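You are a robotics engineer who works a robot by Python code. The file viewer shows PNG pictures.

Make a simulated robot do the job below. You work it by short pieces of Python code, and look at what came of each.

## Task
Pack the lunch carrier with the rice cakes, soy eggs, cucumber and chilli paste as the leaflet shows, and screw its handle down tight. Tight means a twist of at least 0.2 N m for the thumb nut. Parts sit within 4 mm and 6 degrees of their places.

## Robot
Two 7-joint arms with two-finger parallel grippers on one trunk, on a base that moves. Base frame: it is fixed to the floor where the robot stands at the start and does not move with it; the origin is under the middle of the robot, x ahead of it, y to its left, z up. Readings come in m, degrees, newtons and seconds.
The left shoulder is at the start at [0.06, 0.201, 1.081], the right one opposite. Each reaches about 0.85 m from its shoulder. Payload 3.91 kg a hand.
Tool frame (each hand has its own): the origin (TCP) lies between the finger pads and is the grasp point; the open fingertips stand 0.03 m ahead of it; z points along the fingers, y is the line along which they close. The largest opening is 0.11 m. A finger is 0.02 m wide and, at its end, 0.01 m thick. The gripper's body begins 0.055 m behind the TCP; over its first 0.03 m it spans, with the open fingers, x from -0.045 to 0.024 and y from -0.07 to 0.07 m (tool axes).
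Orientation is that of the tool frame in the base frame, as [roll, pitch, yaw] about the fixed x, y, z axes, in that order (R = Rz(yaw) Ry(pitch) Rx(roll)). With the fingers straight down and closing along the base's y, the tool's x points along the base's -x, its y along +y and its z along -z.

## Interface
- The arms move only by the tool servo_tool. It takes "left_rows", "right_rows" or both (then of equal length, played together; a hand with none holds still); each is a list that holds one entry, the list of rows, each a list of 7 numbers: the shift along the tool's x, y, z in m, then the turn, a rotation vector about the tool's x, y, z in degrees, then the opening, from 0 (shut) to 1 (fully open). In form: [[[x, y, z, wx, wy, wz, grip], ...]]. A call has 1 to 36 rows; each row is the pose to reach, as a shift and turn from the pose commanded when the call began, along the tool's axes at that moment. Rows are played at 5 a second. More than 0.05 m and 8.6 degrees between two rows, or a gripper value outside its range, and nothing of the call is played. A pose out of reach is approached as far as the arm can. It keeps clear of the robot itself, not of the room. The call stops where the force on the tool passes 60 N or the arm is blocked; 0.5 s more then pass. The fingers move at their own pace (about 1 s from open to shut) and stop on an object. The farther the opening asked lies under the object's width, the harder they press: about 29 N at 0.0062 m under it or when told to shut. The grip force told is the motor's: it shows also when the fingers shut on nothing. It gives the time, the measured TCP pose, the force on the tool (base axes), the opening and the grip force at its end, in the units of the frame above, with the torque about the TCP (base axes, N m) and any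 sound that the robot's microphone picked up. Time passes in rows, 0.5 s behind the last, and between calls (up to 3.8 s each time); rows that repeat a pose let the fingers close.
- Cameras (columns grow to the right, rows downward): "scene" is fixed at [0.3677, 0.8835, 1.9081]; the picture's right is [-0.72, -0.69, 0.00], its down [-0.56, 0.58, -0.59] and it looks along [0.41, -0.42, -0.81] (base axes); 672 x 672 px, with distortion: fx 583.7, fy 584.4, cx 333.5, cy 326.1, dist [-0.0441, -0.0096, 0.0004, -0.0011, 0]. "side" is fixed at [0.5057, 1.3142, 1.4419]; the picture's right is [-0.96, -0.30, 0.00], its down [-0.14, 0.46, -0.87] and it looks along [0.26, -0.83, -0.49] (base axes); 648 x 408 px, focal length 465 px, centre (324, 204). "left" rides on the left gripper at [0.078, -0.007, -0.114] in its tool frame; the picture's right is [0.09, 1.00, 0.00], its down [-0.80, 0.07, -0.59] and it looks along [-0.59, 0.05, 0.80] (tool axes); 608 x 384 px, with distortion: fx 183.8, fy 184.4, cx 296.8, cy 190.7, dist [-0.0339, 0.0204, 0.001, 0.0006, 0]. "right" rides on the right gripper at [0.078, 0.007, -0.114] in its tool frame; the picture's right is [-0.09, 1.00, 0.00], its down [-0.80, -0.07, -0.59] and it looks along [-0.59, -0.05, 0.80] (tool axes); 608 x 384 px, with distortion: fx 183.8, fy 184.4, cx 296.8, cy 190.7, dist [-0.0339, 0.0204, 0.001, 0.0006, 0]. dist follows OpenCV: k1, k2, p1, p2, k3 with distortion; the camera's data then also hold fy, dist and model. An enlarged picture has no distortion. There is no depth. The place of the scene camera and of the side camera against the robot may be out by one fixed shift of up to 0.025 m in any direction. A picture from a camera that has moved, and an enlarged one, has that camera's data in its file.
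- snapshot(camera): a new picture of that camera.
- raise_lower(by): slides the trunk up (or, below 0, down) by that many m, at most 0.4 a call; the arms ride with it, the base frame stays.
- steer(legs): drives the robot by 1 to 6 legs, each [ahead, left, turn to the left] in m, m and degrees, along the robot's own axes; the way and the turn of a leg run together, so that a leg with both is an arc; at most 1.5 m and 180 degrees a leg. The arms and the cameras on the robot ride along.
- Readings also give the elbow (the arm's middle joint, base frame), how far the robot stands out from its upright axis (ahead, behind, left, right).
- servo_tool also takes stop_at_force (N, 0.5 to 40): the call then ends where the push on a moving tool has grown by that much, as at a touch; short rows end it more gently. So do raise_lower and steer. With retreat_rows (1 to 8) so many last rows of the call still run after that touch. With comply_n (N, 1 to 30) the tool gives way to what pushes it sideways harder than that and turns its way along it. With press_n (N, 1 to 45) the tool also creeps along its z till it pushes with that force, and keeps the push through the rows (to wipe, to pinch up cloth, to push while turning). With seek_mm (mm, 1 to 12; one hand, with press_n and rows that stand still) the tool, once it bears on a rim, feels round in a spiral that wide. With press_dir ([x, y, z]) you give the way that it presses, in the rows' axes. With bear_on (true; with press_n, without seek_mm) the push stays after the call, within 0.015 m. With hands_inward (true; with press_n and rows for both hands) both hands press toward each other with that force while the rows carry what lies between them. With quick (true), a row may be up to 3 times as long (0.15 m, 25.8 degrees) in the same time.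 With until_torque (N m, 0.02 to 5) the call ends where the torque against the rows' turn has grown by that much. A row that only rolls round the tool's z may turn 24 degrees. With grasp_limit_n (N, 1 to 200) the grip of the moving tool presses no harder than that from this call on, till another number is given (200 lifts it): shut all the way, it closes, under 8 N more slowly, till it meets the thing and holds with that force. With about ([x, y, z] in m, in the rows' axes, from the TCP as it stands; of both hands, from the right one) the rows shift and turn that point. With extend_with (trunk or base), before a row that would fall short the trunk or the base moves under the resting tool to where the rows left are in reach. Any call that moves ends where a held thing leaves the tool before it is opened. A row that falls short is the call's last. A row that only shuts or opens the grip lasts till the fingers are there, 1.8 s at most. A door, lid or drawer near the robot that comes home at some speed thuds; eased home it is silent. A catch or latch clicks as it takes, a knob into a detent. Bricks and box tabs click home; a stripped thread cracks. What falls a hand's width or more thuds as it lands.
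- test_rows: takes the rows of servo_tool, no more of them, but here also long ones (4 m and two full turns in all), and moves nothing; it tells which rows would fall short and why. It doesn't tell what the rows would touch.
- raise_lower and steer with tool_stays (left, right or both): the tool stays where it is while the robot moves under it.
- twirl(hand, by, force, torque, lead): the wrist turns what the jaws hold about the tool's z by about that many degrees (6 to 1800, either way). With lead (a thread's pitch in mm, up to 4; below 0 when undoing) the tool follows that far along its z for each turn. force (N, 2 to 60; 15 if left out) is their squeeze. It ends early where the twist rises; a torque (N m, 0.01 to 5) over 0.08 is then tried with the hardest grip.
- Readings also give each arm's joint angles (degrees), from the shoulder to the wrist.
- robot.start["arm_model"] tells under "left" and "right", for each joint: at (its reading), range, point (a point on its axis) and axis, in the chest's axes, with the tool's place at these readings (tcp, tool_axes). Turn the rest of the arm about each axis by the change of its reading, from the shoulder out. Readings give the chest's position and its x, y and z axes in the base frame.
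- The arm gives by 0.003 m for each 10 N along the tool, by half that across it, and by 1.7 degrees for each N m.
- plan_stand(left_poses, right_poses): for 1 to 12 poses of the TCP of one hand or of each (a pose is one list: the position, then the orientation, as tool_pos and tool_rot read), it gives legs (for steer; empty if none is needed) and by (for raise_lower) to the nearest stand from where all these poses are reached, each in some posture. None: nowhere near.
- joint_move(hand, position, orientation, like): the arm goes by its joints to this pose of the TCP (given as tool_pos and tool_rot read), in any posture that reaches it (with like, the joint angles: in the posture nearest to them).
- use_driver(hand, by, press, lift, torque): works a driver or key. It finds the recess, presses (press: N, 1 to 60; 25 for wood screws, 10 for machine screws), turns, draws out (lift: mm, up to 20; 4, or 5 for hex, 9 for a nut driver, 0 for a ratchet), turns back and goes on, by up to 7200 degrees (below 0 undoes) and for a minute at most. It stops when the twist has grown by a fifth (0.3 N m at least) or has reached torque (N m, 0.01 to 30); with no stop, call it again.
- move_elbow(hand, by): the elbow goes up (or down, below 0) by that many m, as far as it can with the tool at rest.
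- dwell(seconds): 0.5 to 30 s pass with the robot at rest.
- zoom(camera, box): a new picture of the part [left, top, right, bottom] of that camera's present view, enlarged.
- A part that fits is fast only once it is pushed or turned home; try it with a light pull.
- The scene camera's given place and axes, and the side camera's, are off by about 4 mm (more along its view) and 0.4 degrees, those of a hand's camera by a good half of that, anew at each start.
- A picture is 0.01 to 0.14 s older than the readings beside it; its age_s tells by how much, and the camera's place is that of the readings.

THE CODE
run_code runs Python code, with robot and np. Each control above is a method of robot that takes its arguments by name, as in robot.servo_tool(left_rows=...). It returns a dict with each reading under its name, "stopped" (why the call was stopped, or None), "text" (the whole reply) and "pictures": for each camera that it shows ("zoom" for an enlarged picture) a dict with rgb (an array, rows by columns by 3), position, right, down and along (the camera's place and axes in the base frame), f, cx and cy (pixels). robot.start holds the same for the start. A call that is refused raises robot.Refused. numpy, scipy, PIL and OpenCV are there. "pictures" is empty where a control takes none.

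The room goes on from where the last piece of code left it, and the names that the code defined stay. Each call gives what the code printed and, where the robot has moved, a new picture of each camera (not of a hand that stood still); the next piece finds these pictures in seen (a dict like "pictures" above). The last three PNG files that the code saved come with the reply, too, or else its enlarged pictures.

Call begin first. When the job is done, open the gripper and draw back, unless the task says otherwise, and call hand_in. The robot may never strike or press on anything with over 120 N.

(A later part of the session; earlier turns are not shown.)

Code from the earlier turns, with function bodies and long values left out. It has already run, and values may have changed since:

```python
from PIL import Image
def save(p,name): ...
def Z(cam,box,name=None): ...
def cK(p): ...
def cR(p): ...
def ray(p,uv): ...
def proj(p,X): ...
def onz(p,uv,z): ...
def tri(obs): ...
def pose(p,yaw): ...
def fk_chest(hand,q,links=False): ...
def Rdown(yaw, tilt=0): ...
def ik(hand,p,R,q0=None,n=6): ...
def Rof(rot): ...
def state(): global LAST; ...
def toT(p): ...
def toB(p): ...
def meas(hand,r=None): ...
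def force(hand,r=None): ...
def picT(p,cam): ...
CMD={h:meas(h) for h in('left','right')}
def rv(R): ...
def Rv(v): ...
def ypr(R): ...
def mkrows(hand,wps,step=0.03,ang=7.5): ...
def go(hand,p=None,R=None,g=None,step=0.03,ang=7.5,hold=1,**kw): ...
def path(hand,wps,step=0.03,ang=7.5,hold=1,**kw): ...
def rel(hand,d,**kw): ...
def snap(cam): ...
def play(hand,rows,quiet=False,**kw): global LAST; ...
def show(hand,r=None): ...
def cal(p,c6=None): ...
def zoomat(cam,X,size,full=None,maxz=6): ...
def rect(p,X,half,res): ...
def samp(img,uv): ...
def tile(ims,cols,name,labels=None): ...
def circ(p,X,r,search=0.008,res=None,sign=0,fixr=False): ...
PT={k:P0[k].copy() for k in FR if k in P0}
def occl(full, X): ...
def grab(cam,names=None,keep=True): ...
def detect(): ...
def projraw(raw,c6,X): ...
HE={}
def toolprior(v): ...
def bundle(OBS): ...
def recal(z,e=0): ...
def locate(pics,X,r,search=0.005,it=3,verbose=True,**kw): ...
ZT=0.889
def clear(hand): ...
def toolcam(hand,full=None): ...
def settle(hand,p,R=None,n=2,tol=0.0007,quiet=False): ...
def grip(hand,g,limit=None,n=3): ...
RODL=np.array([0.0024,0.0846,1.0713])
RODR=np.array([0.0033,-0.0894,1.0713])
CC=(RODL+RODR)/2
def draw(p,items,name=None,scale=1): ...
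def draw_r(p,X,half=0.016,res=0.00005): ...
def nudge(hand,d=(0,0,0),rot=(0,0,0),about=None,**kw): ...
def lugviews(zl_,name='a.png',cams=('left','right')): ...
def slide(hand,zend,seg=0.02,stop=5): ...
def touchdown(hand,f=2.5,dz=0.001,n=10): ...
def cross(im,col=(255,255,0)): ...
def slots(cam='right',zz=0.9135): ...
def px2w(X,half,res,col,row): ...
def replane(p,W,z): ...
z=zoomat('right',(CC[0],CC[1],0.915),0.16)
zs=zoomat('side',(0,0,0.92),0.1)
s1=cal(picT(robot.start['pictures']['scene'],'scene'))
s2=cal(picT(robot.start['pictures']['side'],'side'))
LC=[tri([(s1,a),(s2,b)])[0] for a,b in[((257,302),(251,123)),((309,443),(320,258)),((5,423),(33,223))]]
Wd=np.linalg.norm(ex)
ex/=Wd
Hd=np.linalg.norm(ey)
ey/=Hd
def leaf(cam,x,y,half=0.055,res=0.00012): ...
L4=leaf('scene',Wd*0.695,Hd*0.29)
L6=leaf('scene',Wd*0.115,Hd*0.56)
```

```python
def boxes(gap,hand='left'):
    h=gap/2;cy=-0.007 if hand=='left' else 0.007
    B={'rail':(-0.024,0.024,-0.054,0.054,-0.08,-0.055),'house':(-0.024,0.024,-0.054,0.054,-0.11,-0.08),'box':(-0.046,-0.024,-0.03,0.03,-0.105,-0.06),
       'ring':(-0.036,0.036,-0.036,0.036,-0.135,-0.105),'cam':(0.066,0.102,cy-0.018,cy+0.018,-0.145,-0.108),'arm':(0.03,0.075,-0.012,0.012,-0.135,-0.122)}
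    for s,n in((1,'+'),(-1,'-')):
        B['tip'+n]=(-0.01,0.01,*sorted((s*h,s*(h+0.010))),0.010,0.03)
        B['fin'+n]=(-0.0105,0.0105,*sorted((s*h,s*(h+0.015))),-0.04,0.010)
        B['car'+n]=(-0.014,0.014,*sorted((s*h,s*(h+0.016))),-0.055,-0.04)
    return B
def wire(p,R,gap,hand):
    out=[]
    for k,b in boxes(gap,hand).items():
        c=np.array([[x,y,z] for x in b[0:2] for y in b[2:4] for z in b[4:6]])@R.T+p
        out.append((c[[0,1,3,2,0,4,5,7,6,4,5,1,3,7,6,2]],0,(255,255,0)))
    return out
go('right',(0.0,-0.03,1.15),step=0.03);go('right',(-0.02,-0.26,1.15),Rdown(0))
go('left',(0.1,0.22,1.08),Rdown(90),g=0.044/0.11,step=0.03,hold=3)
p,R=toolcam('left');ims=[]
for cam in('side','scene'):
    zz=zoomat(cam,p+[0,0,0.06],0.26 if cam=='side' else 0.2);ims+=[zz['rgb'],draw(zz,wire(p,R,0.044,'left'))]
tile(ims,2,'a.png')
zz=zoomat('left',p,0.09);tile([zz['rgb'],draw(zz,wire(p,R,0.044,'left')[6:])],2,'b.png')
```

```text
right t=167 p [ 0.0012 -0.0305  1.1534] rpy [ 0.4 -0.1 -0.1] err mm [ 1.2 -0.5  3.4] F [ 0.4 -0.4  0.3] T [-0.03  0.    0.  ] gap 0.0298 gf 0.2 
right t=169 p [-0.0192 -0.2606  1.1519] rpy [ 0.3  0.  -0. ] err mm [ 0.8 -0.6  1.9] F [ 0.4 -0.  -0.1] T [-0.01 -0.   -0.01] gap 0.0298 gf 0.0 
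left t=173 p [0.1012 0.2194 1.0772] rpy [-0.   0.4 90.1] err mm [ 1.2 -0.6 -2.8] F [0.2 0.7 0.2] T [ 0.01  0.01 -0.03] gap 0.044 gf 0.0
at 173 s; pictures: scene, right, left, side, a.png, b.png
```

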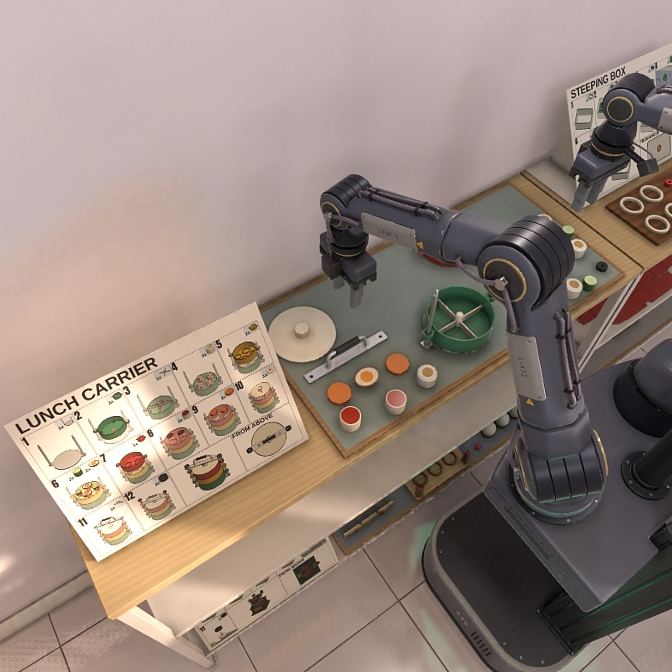

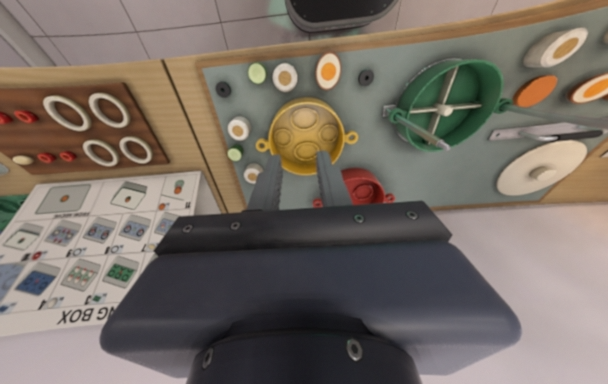

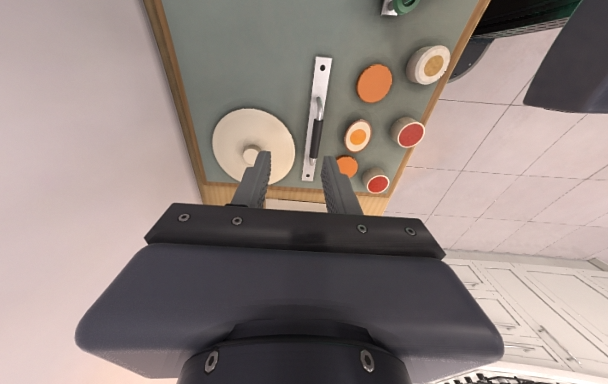

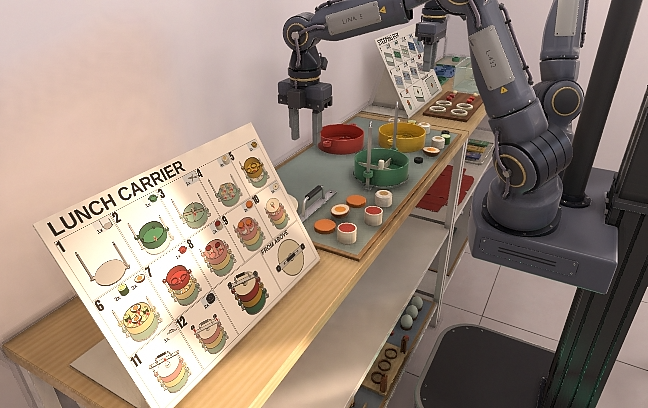

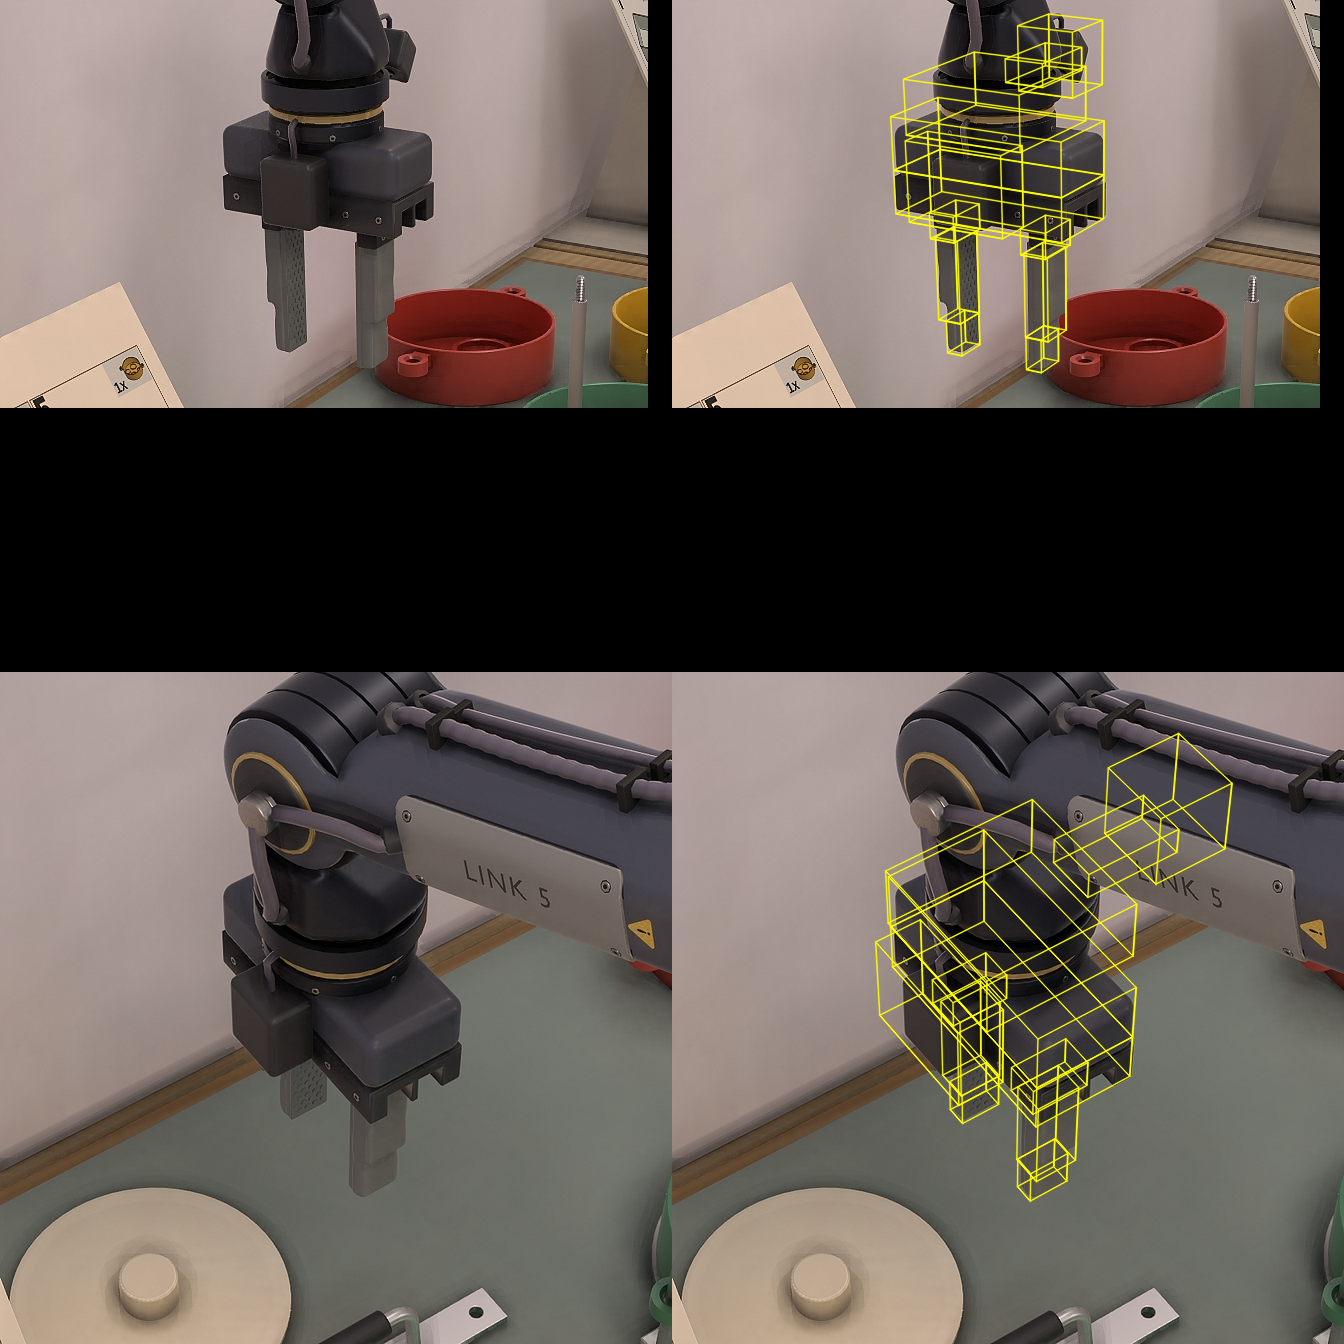

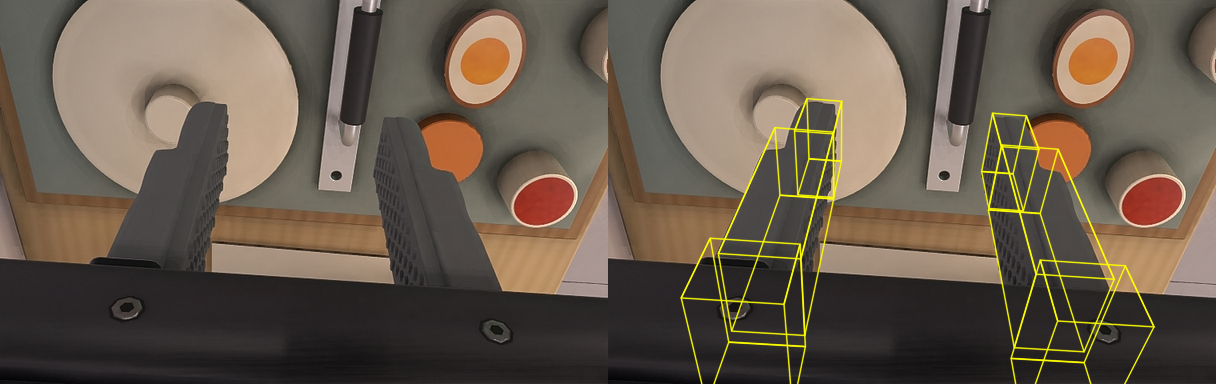

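```python
def boxes(gap,hand='left'):
    h=gap/2;cy=-0.007 if hand=='left' else 0.007
    B={'rail':(-0.024,0.024,-0.054,0.054,-0.08,-0.055),'house':(-0.024,0.024,-0.054,0.054,-0.11,-0.08),'box':(-0.046,-0.024,-0.022,0.022,-0.105,-0.06),
       'ring':(-0.036,0.036,-0.036,0.036,-0.16,-0.105),'cam':(0.066,0.104,cy-0.02,cy+0.02,-0.145,-0.104),'arm':(0.03,0.075,-0.012,0.012,-0.135,-0.12)}
    for s,n in((1,'+'),(-1,'-')):
        B['tip'+n]=(-0.01,0.01,*sorted((s*h,s*(h+0.010))),0.004,0.03)
        B['fin'+n]=(-0.0105,0.0105,*sorted((s*h,s*(h+0.016))),-0.044,0.004)
        B['car'+n]=(-0.015,0.015,*sorted((s*h,s*(h+0.016))),-0.055,-0.044)
    return B
_GP={}
def gpts(gap,hand):
    key=(round(gap,4),hand)
    if key not in _GP:
        P=[];N=[]
        for k,b in boxes(gap,hand).items():
            ax=[np.linspace(b[2*i],b[2*i+1],max(2,int((b[2*i+1]-b[2*i])/0.003)+1)) for i in range(3)]
            G=np.stack(np.meshgrid(*ax,indexing='ij'),-1);m=np.zeros(G.shape[:3],bool);m[[0,-1]]=1;m[:,[0,-1]]=1;m[:,:,[0,-1]]=1
            P.append(G[m]);N+=[k]*m.sum()
        _GP[key]=(np.concatenate(P),np.array(N))
    return _GP[key]
CC=np.array([0.0028,-0.0022,1.0713])
OB={'rodL':(RODL[0],RODL[1],0,0.0045,1.0715),'rodR':(RODR[0],RODR[1],0,0.0045,1.0715),'stack':(CC[0],CC[1],0.069,0.072,0.9405),'post':(CC[0],CC[1],0,0.0075,0.9345),
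    'red':(0.1975,-0.1443,0.069,0.072,0.934),'yel':(0.0381,-0.2496,0.069,0.072,0.934),'yelL':(0.0381,-0.1626,0,0.0115,0.931),'yelR':(0.0381,-0.3366,0,0.0115,0.931),
    'redL':(0.198,-0.0573,0,0.0115,0.931),'redR':(0.198,-0.2313,0,0.0115,0.931),'lid':(0.17,0.284,0,0.072,0.897),'knob':(0.17,0.284,0,0.015,0.92),
    'cap1':(0.0073,0.3006,0,0.024,0.899),'cap2':(-0.0039,0.1641,0,0.024,0.899)}
for k,r_ in dict(rice1=.02,rice2=.02,rice3=.02,rice4=.02,cuc1=.015,cuc2=.015,cup1=.02,cup2=.02,egg1=.027,egg2=.027,nut1=.013,nut2=.013).items(): OB[k]=(PT[k][0],PT[k][1],0,r_,PT[k][2])
for i,vv in enumerate(np.arange(0.2,0.28,0.01)): OB['grip%d'%i]=(0.072,vv,0,0.008,0.935)
def clearance(hand,p,R,gap,skip=(),top=3):
    P,N=gpts(gap,hand);W=P@R.T+p;out=[]
    for k,(u,v,ri,ro,zt) in OB.items():
        if k in skip or np.hypot(u-p[0],v-p[1])>0.3: continue
        d=np.hypot(W[:,0]-u,W[:,1]-v);dr=np.maximum(d-ro,ri-d) if ri>0 else d-ro;dz=W[:,2]-zt
        s=np.where((dr>0)&(dz>0),np.hypot(dr,dz),np.maximum(dr,dz));i=s.argmin();out.append((round(s[i]*1e3,1),k,N[i]))
    # the leaflet: everything beyond v=0.395 below its top
    dv=0.395-W[:,1];dz=W[:,2]-1.145;s=np.where((dv>0)&(dz>0),np.hypot(dv,dz),np.maximum(dv,dz));i=s.argmin();out.append((round(s[i]*1e3,1),'leaflet',N[i]))
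    return [(float(a),b,str(c)) for a,b,c in sorted(out)[:top]]
def tcp_for(tip,R): return np.array(tip,float)-R[:,2]*0.03
ZF1=0.8985
QUAD={'NL':(-1,1,-50,-8),'NR':(-1,-1,50,-8),'FL':(1,1,50,8),'FR':(1,-1,-50,8)}
for q,(a,b,yaw,tilt) in QUAD.items():
    for hand in('left','right'):
        R=Rdown(yaw,tilt);p=tcp_for((CC[0]+a*.028,CC[1]+b*.028,ZF1+0.02),R)
        print(q,hand,clearance(hand,p,R,0.047),min(clearance(hand,p+[0,0,h],R,0.047,top=1)[0] for h in np.arange(0.01,0.16,0.01)))
for k,hand,tilt in[('rice1','left',-8),('rice1','left',8),('rice2','right',-8),('rice3','right',8),('rice4','right',8)]:
    print(k,tilt,[(yaw,)+clearance(hand,tcp_for((*PT[k][:2],ZT+0.02),Rdown(yaw,tilt)),Rdown(yaw,tilt),0.054,skip=(k,),top=1)[0][:2] for yaw in range(-90,91,20)])
```

```text
NL left [(7.3, 'stack', 'tip-'), (11.6, 'rodL', 'rail'), (26.1, 'post', 'tip+')] (7.3, 'stack', 'tip-')
NL right [(7.3, 'stack', 'tip-'), (11.6, 'rodL', 'rail'), (26.1, 'post', 'tip+')] (7.3, 'stack', 'tip-')
NR left [(7.3, 'stack', 'tip+'), (11.7, 'rodR', 'rail'), (26.1, 'post', 'tip-')] (7.3, 'stack', 'tip+')
NR right [(7.3, 'stack', 'tip+'), (11.7, 'rodR', 'rail'), (26.1, 'post', 'tip-')] (7.3, 'stack', 'tip+')
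FL left [(7.3, 'stack', 'tip-'), (11.4, 'rodL', 'rail'), (21.5, 'rodR', 'cam')] (7.3, 'stack', 'tip-')
FL right [(7.3, 'stack', 'tip-'), (11.4, 'rodL', 'rail'), (26.1, 'post', 'tip+')] (7.3, 'stack', 'tip-')
FR left [(7.3, 'stack', 'tip+'), (12.0, 'rodR', 'rail'), (26.1, 'post', 'tip-')] (7.3, 'stack', 'tip+')
FR right [(7.3, 'stack', 'tip+'), (12.0, 'rodR', 'rail'), (20.5, 'rodL', 'cam')] (7.3, 'stack', 'tip+')
rice1 -8 [(-90, 9.5, 'rodL'), (-70, 9.5, 'rodL'), (-50, 9.1, 'cap2'), (-30, 11.6, 'cap2'), (-10, 9.9, 'rodL'), (10, 10.0, 'rodL'), (30, 18.9, 'rodL'), (50, 24.7, 'rodL'), (70, 16.0, 'cap2'), (90, 9.6, 'cap2')]
rice1 8 [(-90, 9.6, 'cap2'), (-70, 9.5, 'cap2'), (-50, 11.6, 'cap2'), (-30, 13.8, 'cap2'), (-10, 22.4, 'cap2'), (10, 30.0, 'cup2'), (30, 25.4, 'rodL'), (50, 24.7, 'rodL'), (70, 17.6, 'cap2'), (90, 9.5, 'rodL')]
rice2 -8 [(-90, 1.0, 'yel'), (-70, -0.7, 'yel'), (-50, -0.6, 'yel'), (-30, -4.8, 'cuc1'), (-10, -3.6, 'cuc1'), (10, -2.0, 'cuc1'), (30, 7.1, 'cuc1'), (50, 7.9, 'yel'), (70, -0.4, 'yel'), (90, -0.5, 'yel')]
rice3 8 [(-90, 4.0, 'cuc2'), (-70, 5.0, 'yelR'), (-50, 1.5, 'yelR'), (-30, 3.1, 'yelR'), (-10, 4.0, 'yelR'), (10, 15.0, 'yelR'), (30, 8.9, 'cuc2'), (50, 2.4, 'cuc2'), (70, 3.5, 'cuc2'), (90, 3.7, 'cuc2')]
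rice4 8 [(-90, 9.8, 'cuc2'), (-70, 8.5, 'cuc2'), (-50, 7.6, 'cuc2'), (-30, 11.6, 'cuc2'), (-10, 22.9, 'cuc2'), (10, 28.9, 'yel'), (30, 31.1, 'yel'), (50, 28.3, 'yelR'), (70, 19.1, 'cuc2'), (90, 9.3, 'cuc2')]
at 173 s; pictures: none, as the robot has not moved
```

```python
def pictool(z):
    raw=z['raw'];t,Rh=HE[raw['cam']];R2=cR(raw)@Rh.T;return raw['position']-R2@t,R2
def inhand(hand,off,r,size=0.05,search=0.004,name=None):
    """off: the expected place of a level circle in the tool frame; returns the measured one"""
    full=cal(snap(hand));p2,R2=pictool(full);X=p2+R2@off
    z=zoomat(hand,X,size,full);a=circ(z,X,r,search);o=R2.T@(a[0]-p2)
    print('in hand mm',np.round(o*1e3,1),'expected',np.round(off*1e3,1),'r',round(a[1]*1e3,2),'inl',round(a[3],2))
    if name: draw(z,[(a[0],a[1])],name)
    return o if a[3]>0.45 else off
HOLD={}
def pick(hand,k,R,tipz,gap,limit,r,top,hover=0.05,travel=1.15,xy=None,lift=0.045):
    xy=PT[k][:2] if xy is None else xy
    p=tcp_for((xy[0],xy[1],tipz),R);c=clearance(hand,p,R,gap,skip=(k,));print('clear',c);assert c[0][0]>2.5
    cur=CMD[hand][0]
    path(hand,[((cur[0],cur[1],max(cur[2],travel)),None,gap/0.11),((p[0],p[1],travel),R)],step=0.035,quiet=True)
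    r_=go(hand,p+[0,0,hover],step=0.025,hold=2,quiet=True);assert not r_['stopped']
    z=zoomat(hand,(xy[0],xy[1],top),0.05);a=circ(z,(xy[0],xy[1],top),r,0.004);print('seen off mm',np.round((a[0][:2]-xy)*1e3,1),round(a[3],2))
    assert np.linalg.norm(a[0][:2]-xy)<0.003
    settle(hand,p+[0,0,hover],R,n=1,quiet=True)
    r_=rel(hand,(0,0,-hover),step=0.005,stop_at_force=3,hold=2,quiet=True);assert not r_['stopped']
    settle(hand,p,R,n=1)
    grip(hand,0.0,limit=limit,n=7)
    pm,Rm=toolcam(hand);off=Rm.T@(np.array([xy[0],xy[1],top])-pm)
    o0=inhand(hand,off,r)
    rel(hand,(0,0,lift),step=0.009,hold=2)
    o=inhand(hand,off,r,name='a.png');HOLD[hand]=dict(k=k,off=o,r=r,h=top-ZT)
    OB.pop(k,None)
pick('left','rice1',Rdown(35,8),ZT+0.0195,0.054,6,0.011,0.9186)
```

```text
clear [(23.8, 'rodL', 'rail'), (31.1, 'cup2', 'tip+'), (34.4, 'cap2', 'tip-')]
seen off mm [-0.2 -0.4] 1.0
settled [-0.065   0.1333  0.9387] [-0.3  -7.84 34.68] off mm [ 1.2 -0.6  0.5]
left t=185 p [-0.0635  0.1336  0.9402] rpy [-0.1 -7.7 34.6] err mm [ 3.3  0.6 -1. ] F [0.4 0.5 2.9] T [-0.   -0.04 -0.03] gap 0.0391 gf 4.4 
in hand mm [-1.7 -0.6 21.7] expected [ 0.   1.6 21.5] r 11.06 inl 1.0
left t=186 p [-0.0651  0.1324  0.9829] rpy [-0.1 -7.7 34.6] err mm [ 1.6 -0.6 -3.3] F [-0.3 -0.4 -1.4] T [ 0.01  0.01 -0.01] gap 0.0391 gf 4.8 
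in hand mm [-1.7 -0.6 21.7] expected [ 0.   1.6 21.5] r 11.07 inl 1.0
at 187 s; pictures: scene, left, side, a.png
```

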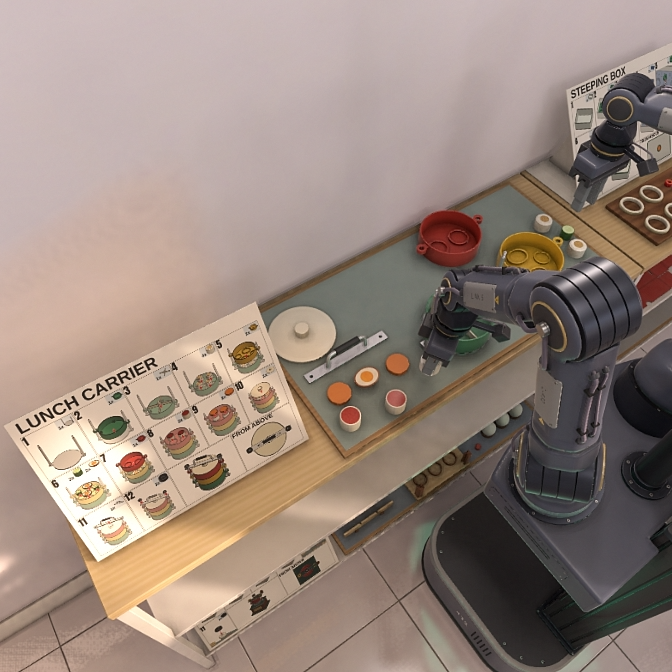

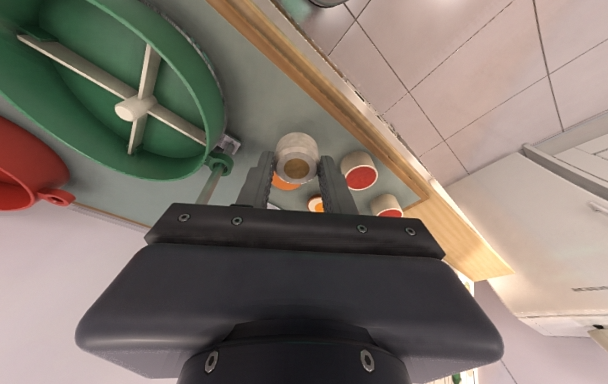

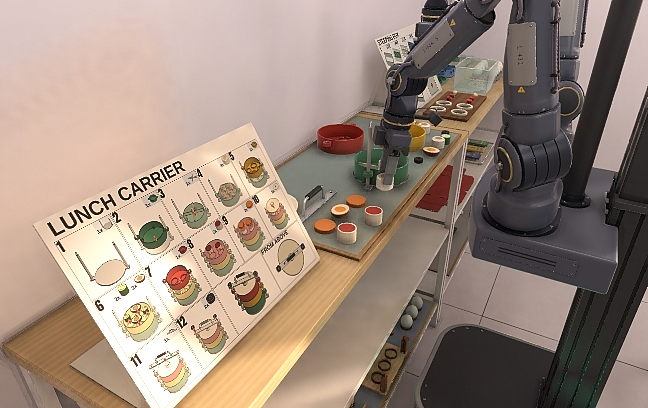

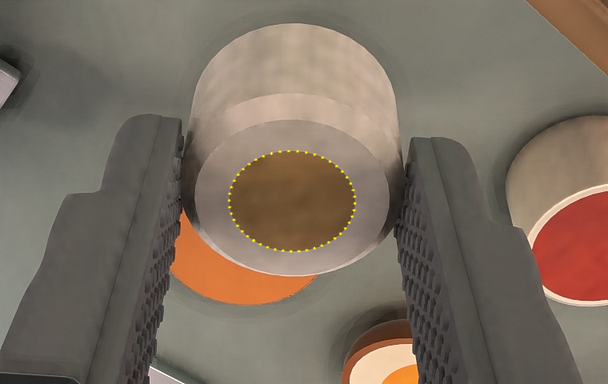

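```python
def tcp_obj(hand,top,R):
    o=HOLD[hand]['off'].copy();o[1]*=0.3
    return np.array(top,float)-R@o
def bring(hand,xy,floor,R,gap,hover=0.006,travel=1.15):
    H=HOLD[hand];top=np.array([xy[0],xy[1],floor+H['h']]);p=tcp_obj(hand,top,R)
    c=min(clearance(hand,p+[0,0,h],R,gap,top=1)[0] for h in np.arange(0,0.16,0.01));print('clear',c);assert c[0]>2
    cur=CMD[hand][0]
    r_=path(hand,[((cur[0],cur[1],max(cur[2],travel)),None),((p[0],p[1],travel),R)],step=0.025,quiet=True,hold=2);assert not r_['stopped']
    settle(hand,(p[0],p[1],travel),R,n=1,quiet=True)
    r_=rel(hand,(0,0,p[2]+0.035-travel),step=0.006,stop_at_force=3,hold=2,quiet=True);assert not r_['stopped']
    settle(hand,p+[0,0,0.035],R,n=1,quiet=True)
    r_=rel(hand,(0,0,hover-0.035),step=0.004,stop_at_force=2.5,hold=2,quiet=True);assert not r_['stopped']
    pm,Rm=settle(hand,p+[0,0,hover],R,n=2)
    H.update(p=p,R=R,top=top)
    H['off']=inhand(hand,H['off'],H['r'])
    z=zoomat(hand,(CC[0],CC[1],top[2]),0.17)
    Image.fromarray(cross(rect(z,(CC[0],CC[1],top[2]+hover),0.085,0.00025))).save('a.png');save(zoomat('side',top,0.1),'b.png')
a,b,yaw,tilt=QUAD['FL']
bring('left',(CC[0]+a*.028,CC[1]+b*.028),ZF1,Rdown(yaw,tilt),0.047)
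```

```text
clear (7.9, 'stack', 'tip-')
settled [0.0283 0.0216 0.9543] [ 0.09 -8.11 50.04] off mm [ 0.6 -0.8 -1.1]
in hand mm [-1.7 -0.6 21.7] expected [-1.7 -0.6 21.7] r 11.1 inl 1.0
at 202 s; pictures: scene, left, side, a.png, b.png
```

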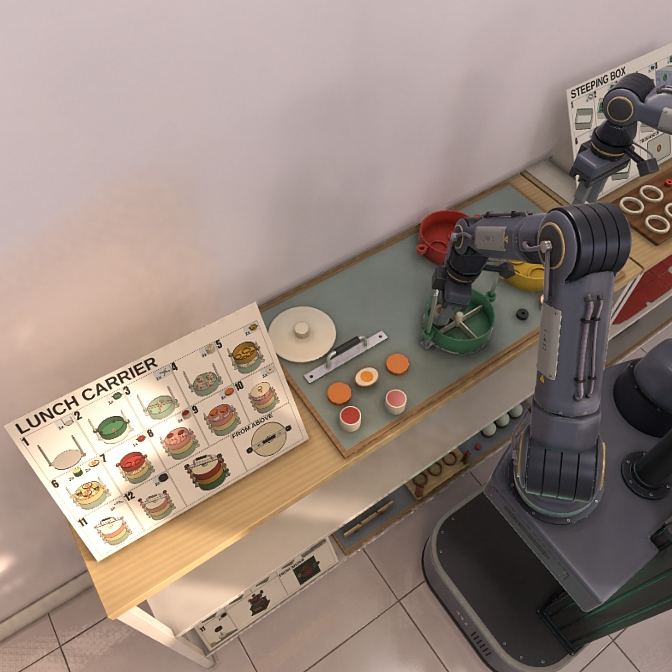

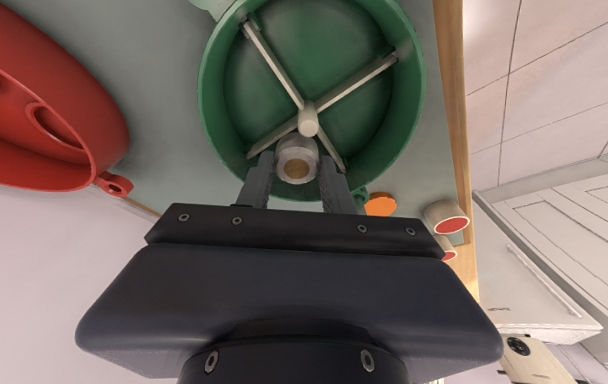

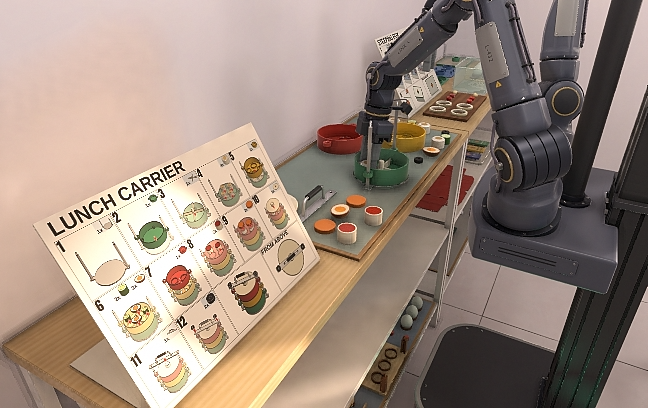

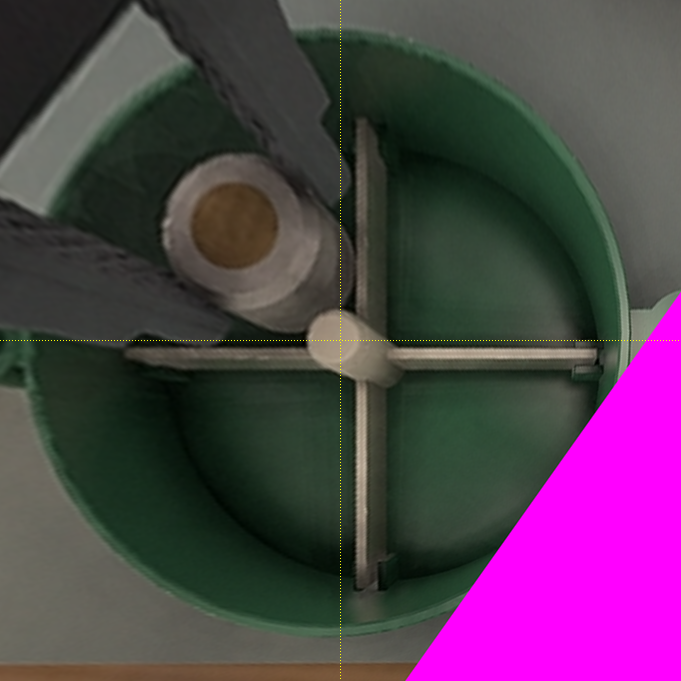

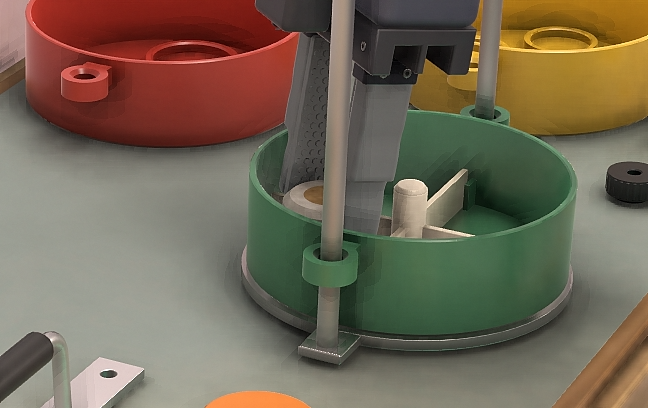

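```python
def relerr(hand,ref,rref,want,search=0.003):
    """offset of the held thing's top from where it should be, measured against a reference circle in the same view"""
    H=HOLD[hand];full=cal(snap(hand));p2,R2=pictool(full);X=p2+R2@H['off']
    z=zoomat(hand,ref,max(0.04,rref*2.6),full);a=circ(z,ref,rref,search)
    d=(X-a[0])[:2]-(np.array(want)[:2]-np.array(ref)[:2]);print('ref seen off',np.round((a[0]-ref)[:2]*1e3,1),'r',round(a[1]*1e3,2),'inl',round(a[3],2),'error mm',np.round(d*1e3,1),'height over place',round((X[2]-want[2])*1e3,1))
    return d,z,a
POST=np.array([CC[0],CC[1],0.9345])
d,z,a=relerr('left',POST,0.0057,HOLD['left']['top']);draw(z,[(a[0],a[1])],'a.png')
z=zoomat('left',(CC[0],CC[1],0.94),0.17)
print(circ(z,(CC[0],CC[1],0.940),0.069,0.003,res=0.0002),circ(z,(CC[0],CC[1],0.940),0.072,0.003,res=0.0002))
draw(z,[((CC[0],CC[1],0.940),0.069),((CC[0],CC[1],0.940),0.072),(POST,0.0057)],'b.png',2);
```

```text
ref seen off [1.4 0.7] r 6.17 inl 0.43 error mm [-0.2 -1.6] height over place 4.8
(array([ 0.0029, -0.0012,  0.94  ]), np.float64(0.06993553570492597), np.float64(0.0001349905867115766), np.float64(0.4777777777777778)) (array([ 0.0046, -0.0019,  0.94  ]), np.float64(0.07161686034740448), np.float64(0.00012957520811197532), np.float64(0.4666666666666667))
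at 202 s; pictures: a.png, b.png
```

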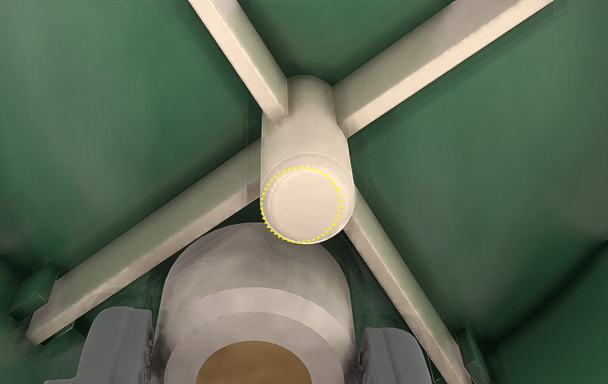

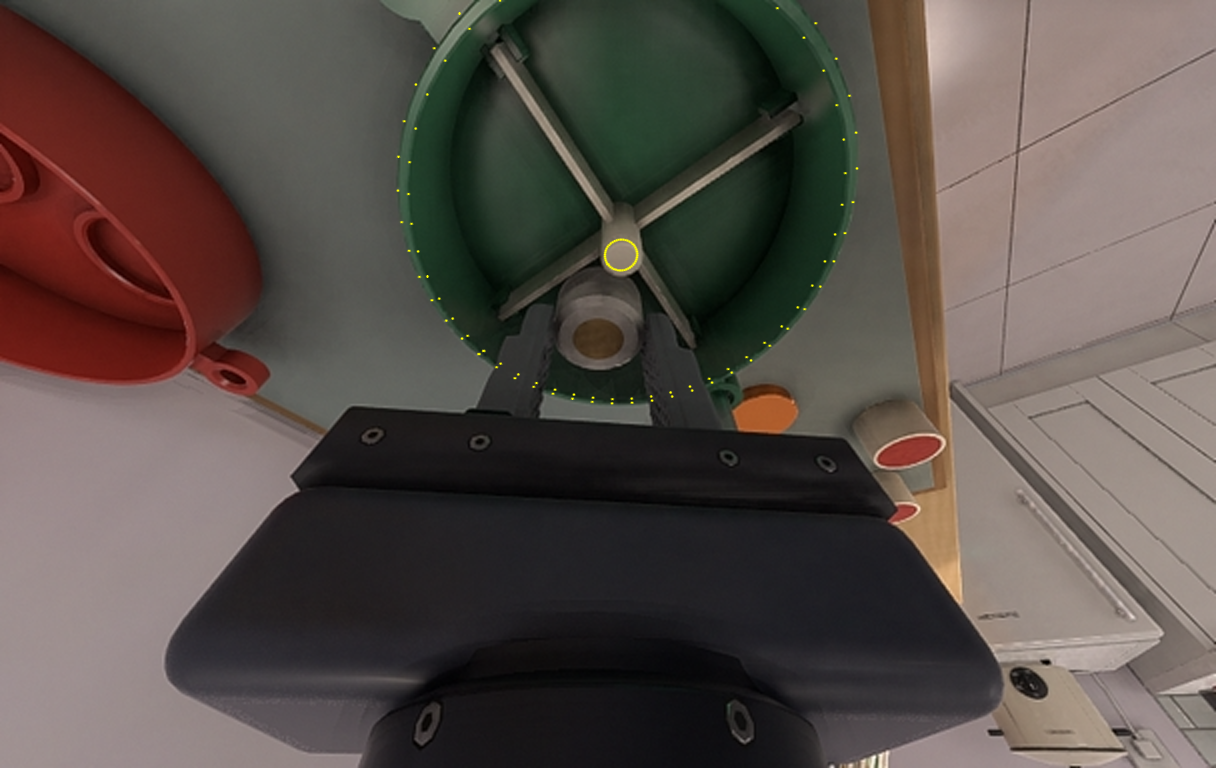

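```python
def setdown(hand,gap,f=1.2,extra=0.0015,name=None,travel=1.15):
    H=HOLD[hand];state();F0=force(hand)[0][2]
    dz=toolcam(hand)[0][2]-H['p'][2]
    if dz>0.0017: r_=rel(hand,(0,0,-(dz-0.0015)),step=0.002,hold=4,quiet=True,stop_at_force=2.5)
    for i in range(8):
        F=force(hand)[0][2];dz=toolcam(hand)[0][2]-H['p'][2];print('  dz %.1f F %.1f'%(dz*1e3,F-F0),end=';')
        if F-F0>f or dz<-extra: break
        rel(hand,(0,0,-0.0007),hold=5,quiet=True)
    print();show(hand)
    grip(hand,gap/0.11,n=4)
    r_=rel(hand,(0,0,0.04),step=0.005,stop_at_force=3,hold=2);assert not r_['stopped']
    full=cal(snap(hand));z=zoomat(hand,H['top'],0.06,full);a=circ(z,H['top'],H['r'],0.005)
    print('placed off mm',np.round((a[0]-H['top'])[:2]*1e3,1),'r',round(a[1]*1e3,2),'inl',round(a[3],2))
    z=zoomat(hand,(CC[0],CC[1],H['top'][2]),0.17,full)
    Image.fromarray(cross(rect(z,(CC[0],CC[1],H['top'][2]),0.085,0.00025))).save(name or 'a.png')
    r_=rel(hand,(0,0,travel-CMD[hand][0][2]),step=0.012,stop_at_force=4,quiet=True)
nudge('left',(0,0.0022,0))
setdown('left',0.047)
go('left',(-0.03,0.25,1.16),Rdown(0),step=0.035)
```

```text
left t=203 p [0.0288 0.0249 0.9536] rpy [ 0.1 -8.1 50.1] err mm [ 0.8 -0.4 -3.1] F [ 0.8 -0.8 -0.8] T [-0.03  0.03  0.02] gap 0.0391 gf 4.3 
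  dz 2.8 F -0.5;  dz 1.5 F 0.0;  dz 1.4 F 0.3;  dz 0.4 F 0.6;  dz 0.3 F 1.5;
left t=210 p [0.0286 0.0239 0.9488] rpy [ 0.1 -8.1 50.1] err mm [ 0.6 -1.5 -2. ] F [0.8 0.6 1.3] T [-0.01  0.01 -0.03] gap 0.0391 gf 4.0 
left t=211 p [0.0284 0.0244 0.9488] rpy [ 0.2 -8.1 50.1] err mm [ 0.4 -0.9 -2. ] F [-0.6 -0.  -0.1] T [-0.01 -0.    0.02] gap 0.047 gf 0.1 
left t=213 p [0.0284 0.0245 0.9891] rpy [ 0.1 -8.1 50.1] err mm [ 0.4 -0.8 -1.7] F [ 0.1 -0.6 -0.1] T [ 0.01  0.01 -0.07] gap 0.047 gf 0.1 
placed off mm [1.2 1.8] r 11.03 inl 1.0
left t=222 p [-0.031   0.2508  1.1583] rpy [-0.1 -0.4  0.2] err mm [-1.   0.8 -1.7] F [ 0.2  0.5 -0.7] T [ 0.   -0.02  0.02] gap 0.047 gf 0.1
at 222 s; pictures: scene, left, side, a.png
```

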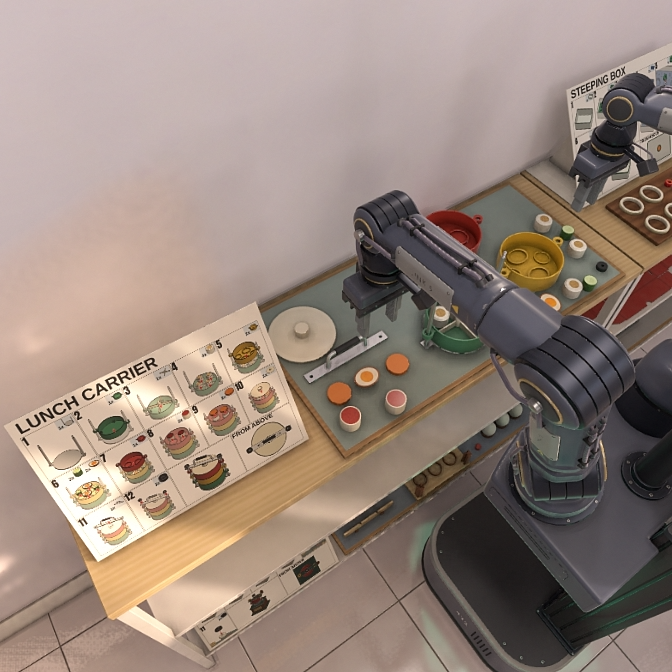

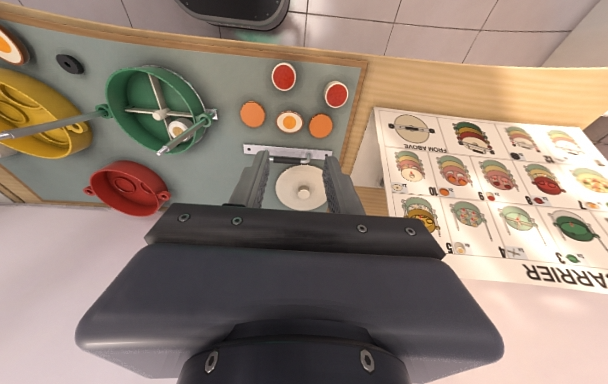

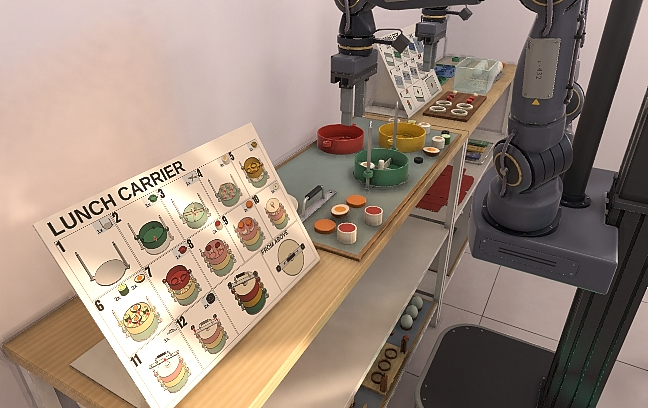

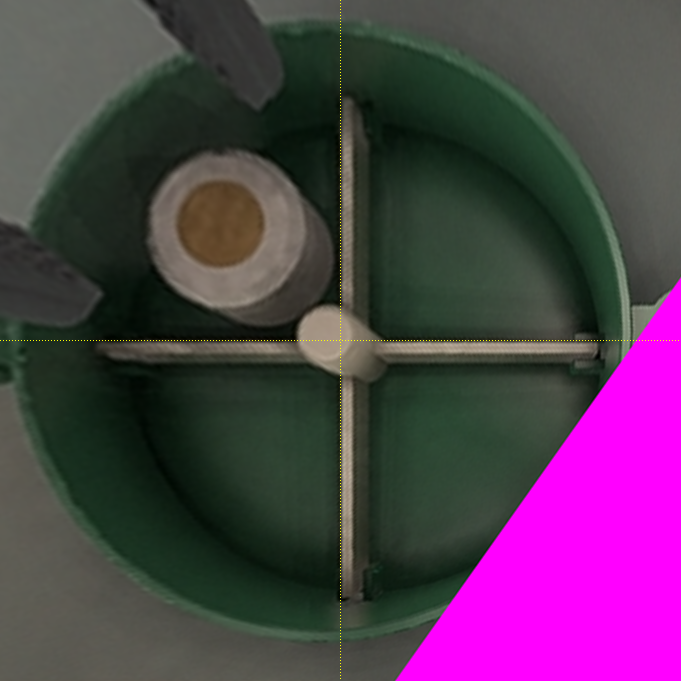

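```python
OB['c1']=(CC[0]+.028,CC[1]+.028,0,0.02,0.9285)
pick('right','rice4',Rdown(15,8),ZT+0.0195,0.054,6,0.011,0.9186)
a,b,yaw,tilt=QUAD['FR']
bring('right',(CC[0]+a*.028,CC[1]+b*.028),ZF1,Rdown(yaw,tilt),0.047)
d,z,a=relerr('right',POST,0.0057,HOLD['right']['top'])
```

```text
clear [(28.9, 'yel', 'fin+'), (35.7, 'cuc2', 'tip-'), (39.2, 'yelR', 'fin+')]
seen off mm [-1.2 -0.3] 1.0
settled [ 0.1088 -0.3753  0.9381] [ 0.02 -7.92 14.99] off mm [-0.7  0.5 -0.1]
right t=234 p [ 0.1092 -0.3762  0.9389] rpy [ 0.  -8.3 14.9] err mm [ 0.1 -0.   1.8] F [-0.7 -1.4  0.8] T [-0.   -0.03  0.02] gap 0.0388 gf 6.7 
in hand mm [-1.9  0.1 20.5] expected [-1.6 -0.  20.5] r 10.92 inl 1.0
right t=236 p [ 0.1099 -0.3746  0.9829] rpy [ 0.1 -8.3 14.9] err mm [0.8 1.5 0.8] F [-0.   0.2  0.3] T [-0.02  0.04 -0.01] gap 0.0388 gf 6.8 
in hand mm [-1.9  0.1 20.5] expected [-1.6 -0.  20.5] r 10.92 inl 1.0
clear (7.8, 'stack', 'tip+')
settled [ 0.0273 -0.0279  0.9537] [  0.01  -7.81 -50.  ] off mm [-0.4 -1.3 -0.5]
in hand mm [-1.7  0.2 20.5] expected [-1.9  0.1 20.5] r 10.86 inl 1.0
ref seen off [1.2 1.1] r 6.18 inl 0.36 error mm [-1.4 -2.3] height over place 6.0
at 254 s; pictures: scene, right, side, a.png, b.png
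```

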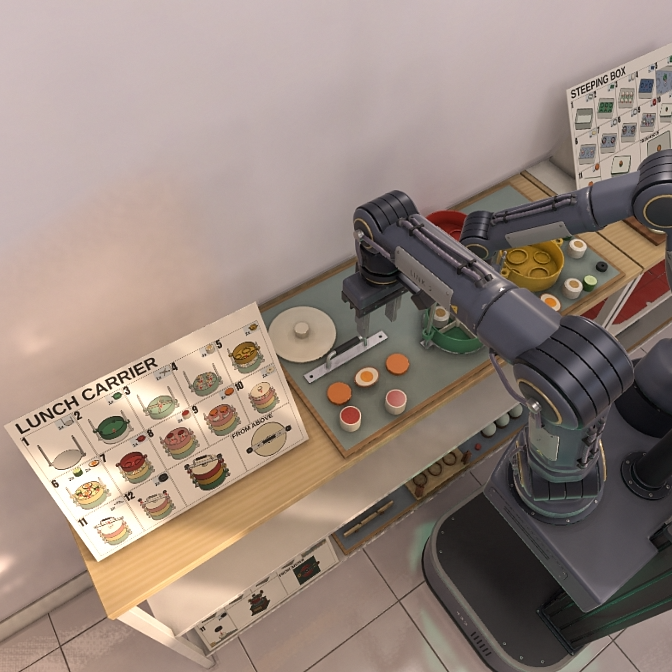

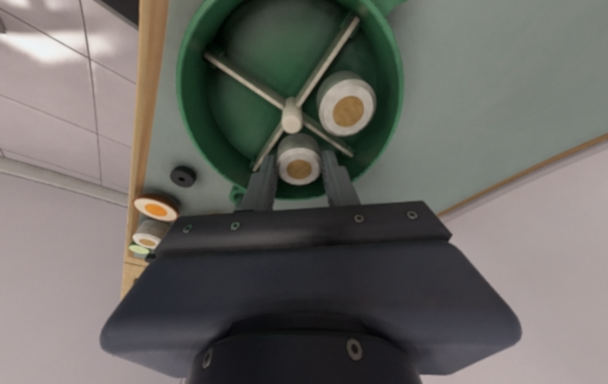

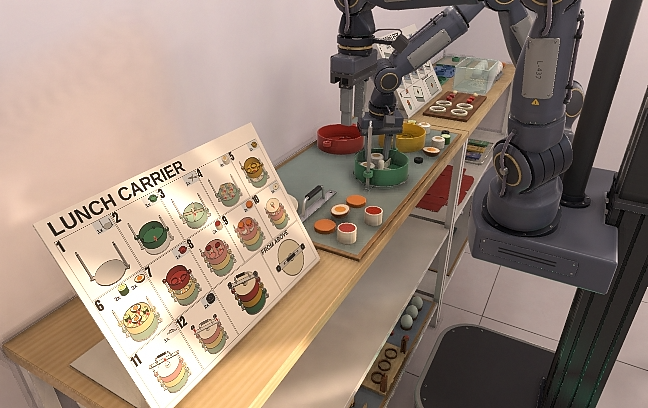

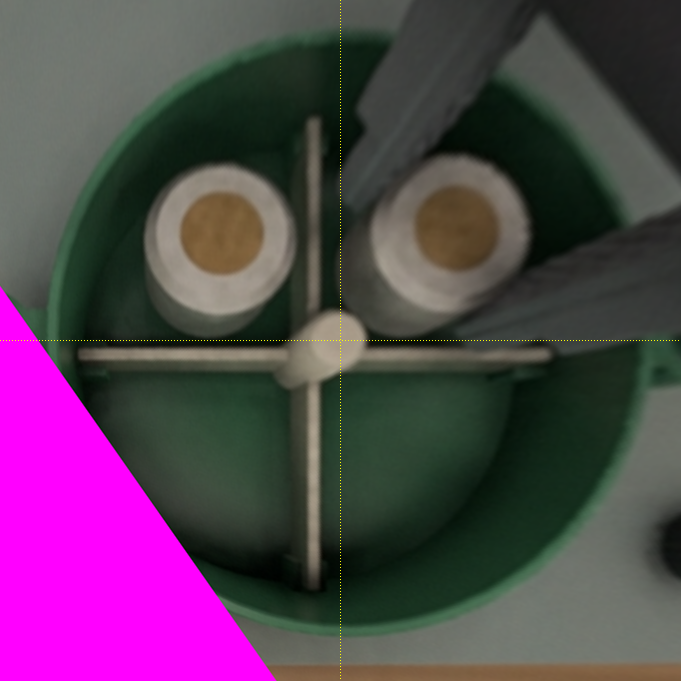

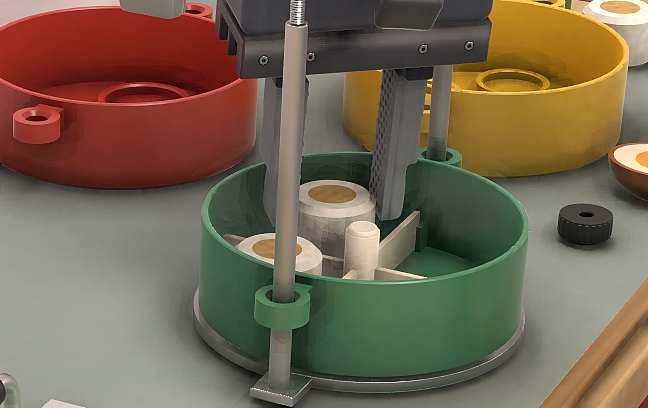

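```python
z=zoomat('right',(CC[0],CC[1],0.9285),0.17)
X=replane(z,px2w((CC[0],CC[1],0.9345),0.085,0.00025,314,355),0.9155);print('crossing',X-[CC[0],CC[1],0])
c1=circ(z,(CC[0]+.028,CC[1]+.028,0.9285),0.011,0.005);print('cake1 rel',(c1[0]-X)[:2]*1e3)
C1=np.array([CC[0],CC[1],0.9285]);C1[:2]+=(c1[0]-X)[:2]
d,z,a=relerr('right',C1,0.011,HOLD['right']['top'])
nudge('right',(-d[0],-d[1],0))
d,z,a=relerr('right',C1,0.011,HOLD['right']['top'])
setdown('right',0.047)
```

```text
crossing [0.0004 0.0001 0.9155]
cake1 rel [28.9808 28.6705]
ref seen off [0.3 0.1] r 11.02 inl 1.0 error mm [-0.4 -1.2] height over place 6.0
right t=254 p [ 0.0276 -0.0255  0.9537] rpy [  0.   -7.8 -50. ] err mm [0.6 1.4 1.2] F [ 0.7  0.2 -0.1] T [ 0.04 -0.01 -0.02] gap 0.0385 gf 5.8 
ref seen off [0. 0.] r 11.04 inl 1.0 error mm [-0.3  0.4] height over place 6.5
  dz 1.6 F -0.4;  dz 1.1 F 2.7;
right t=258 p [ 0.0278 -0.0263  0.9489] rpy [  0.   -7.9 -50. ] err mm [0.8 0.6 1.6] F [0.  0.4 1.9] T [-0.04 -0.02  0.  ] gap 0.0385 gf 5.5 
right t=259 p [ 0.0283 -0.0264  0.9485] rpy [ -0.   -8.4 -50. ] err mm [1.3 0.5 1.2] F [ 0.2 -0.9  0.1] T [-0.03 -0.02  0.01] gap 0.0465 gf 0.0 
right t=262 p [ 0.0272 -0.0282  0.9877] rpy [  0.1  -8.4 -50. ] err mm [ 0.3 -1.3  0.4] F [-1.1  0.5  0.3] T [0.03 0.04 0.01] gap 0.0465 gf 0.0 
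placed off mm [-0.1 -1.3] r 10.92 inl 1.0
at 269 s; pictures: scene, right, side, a.png
```

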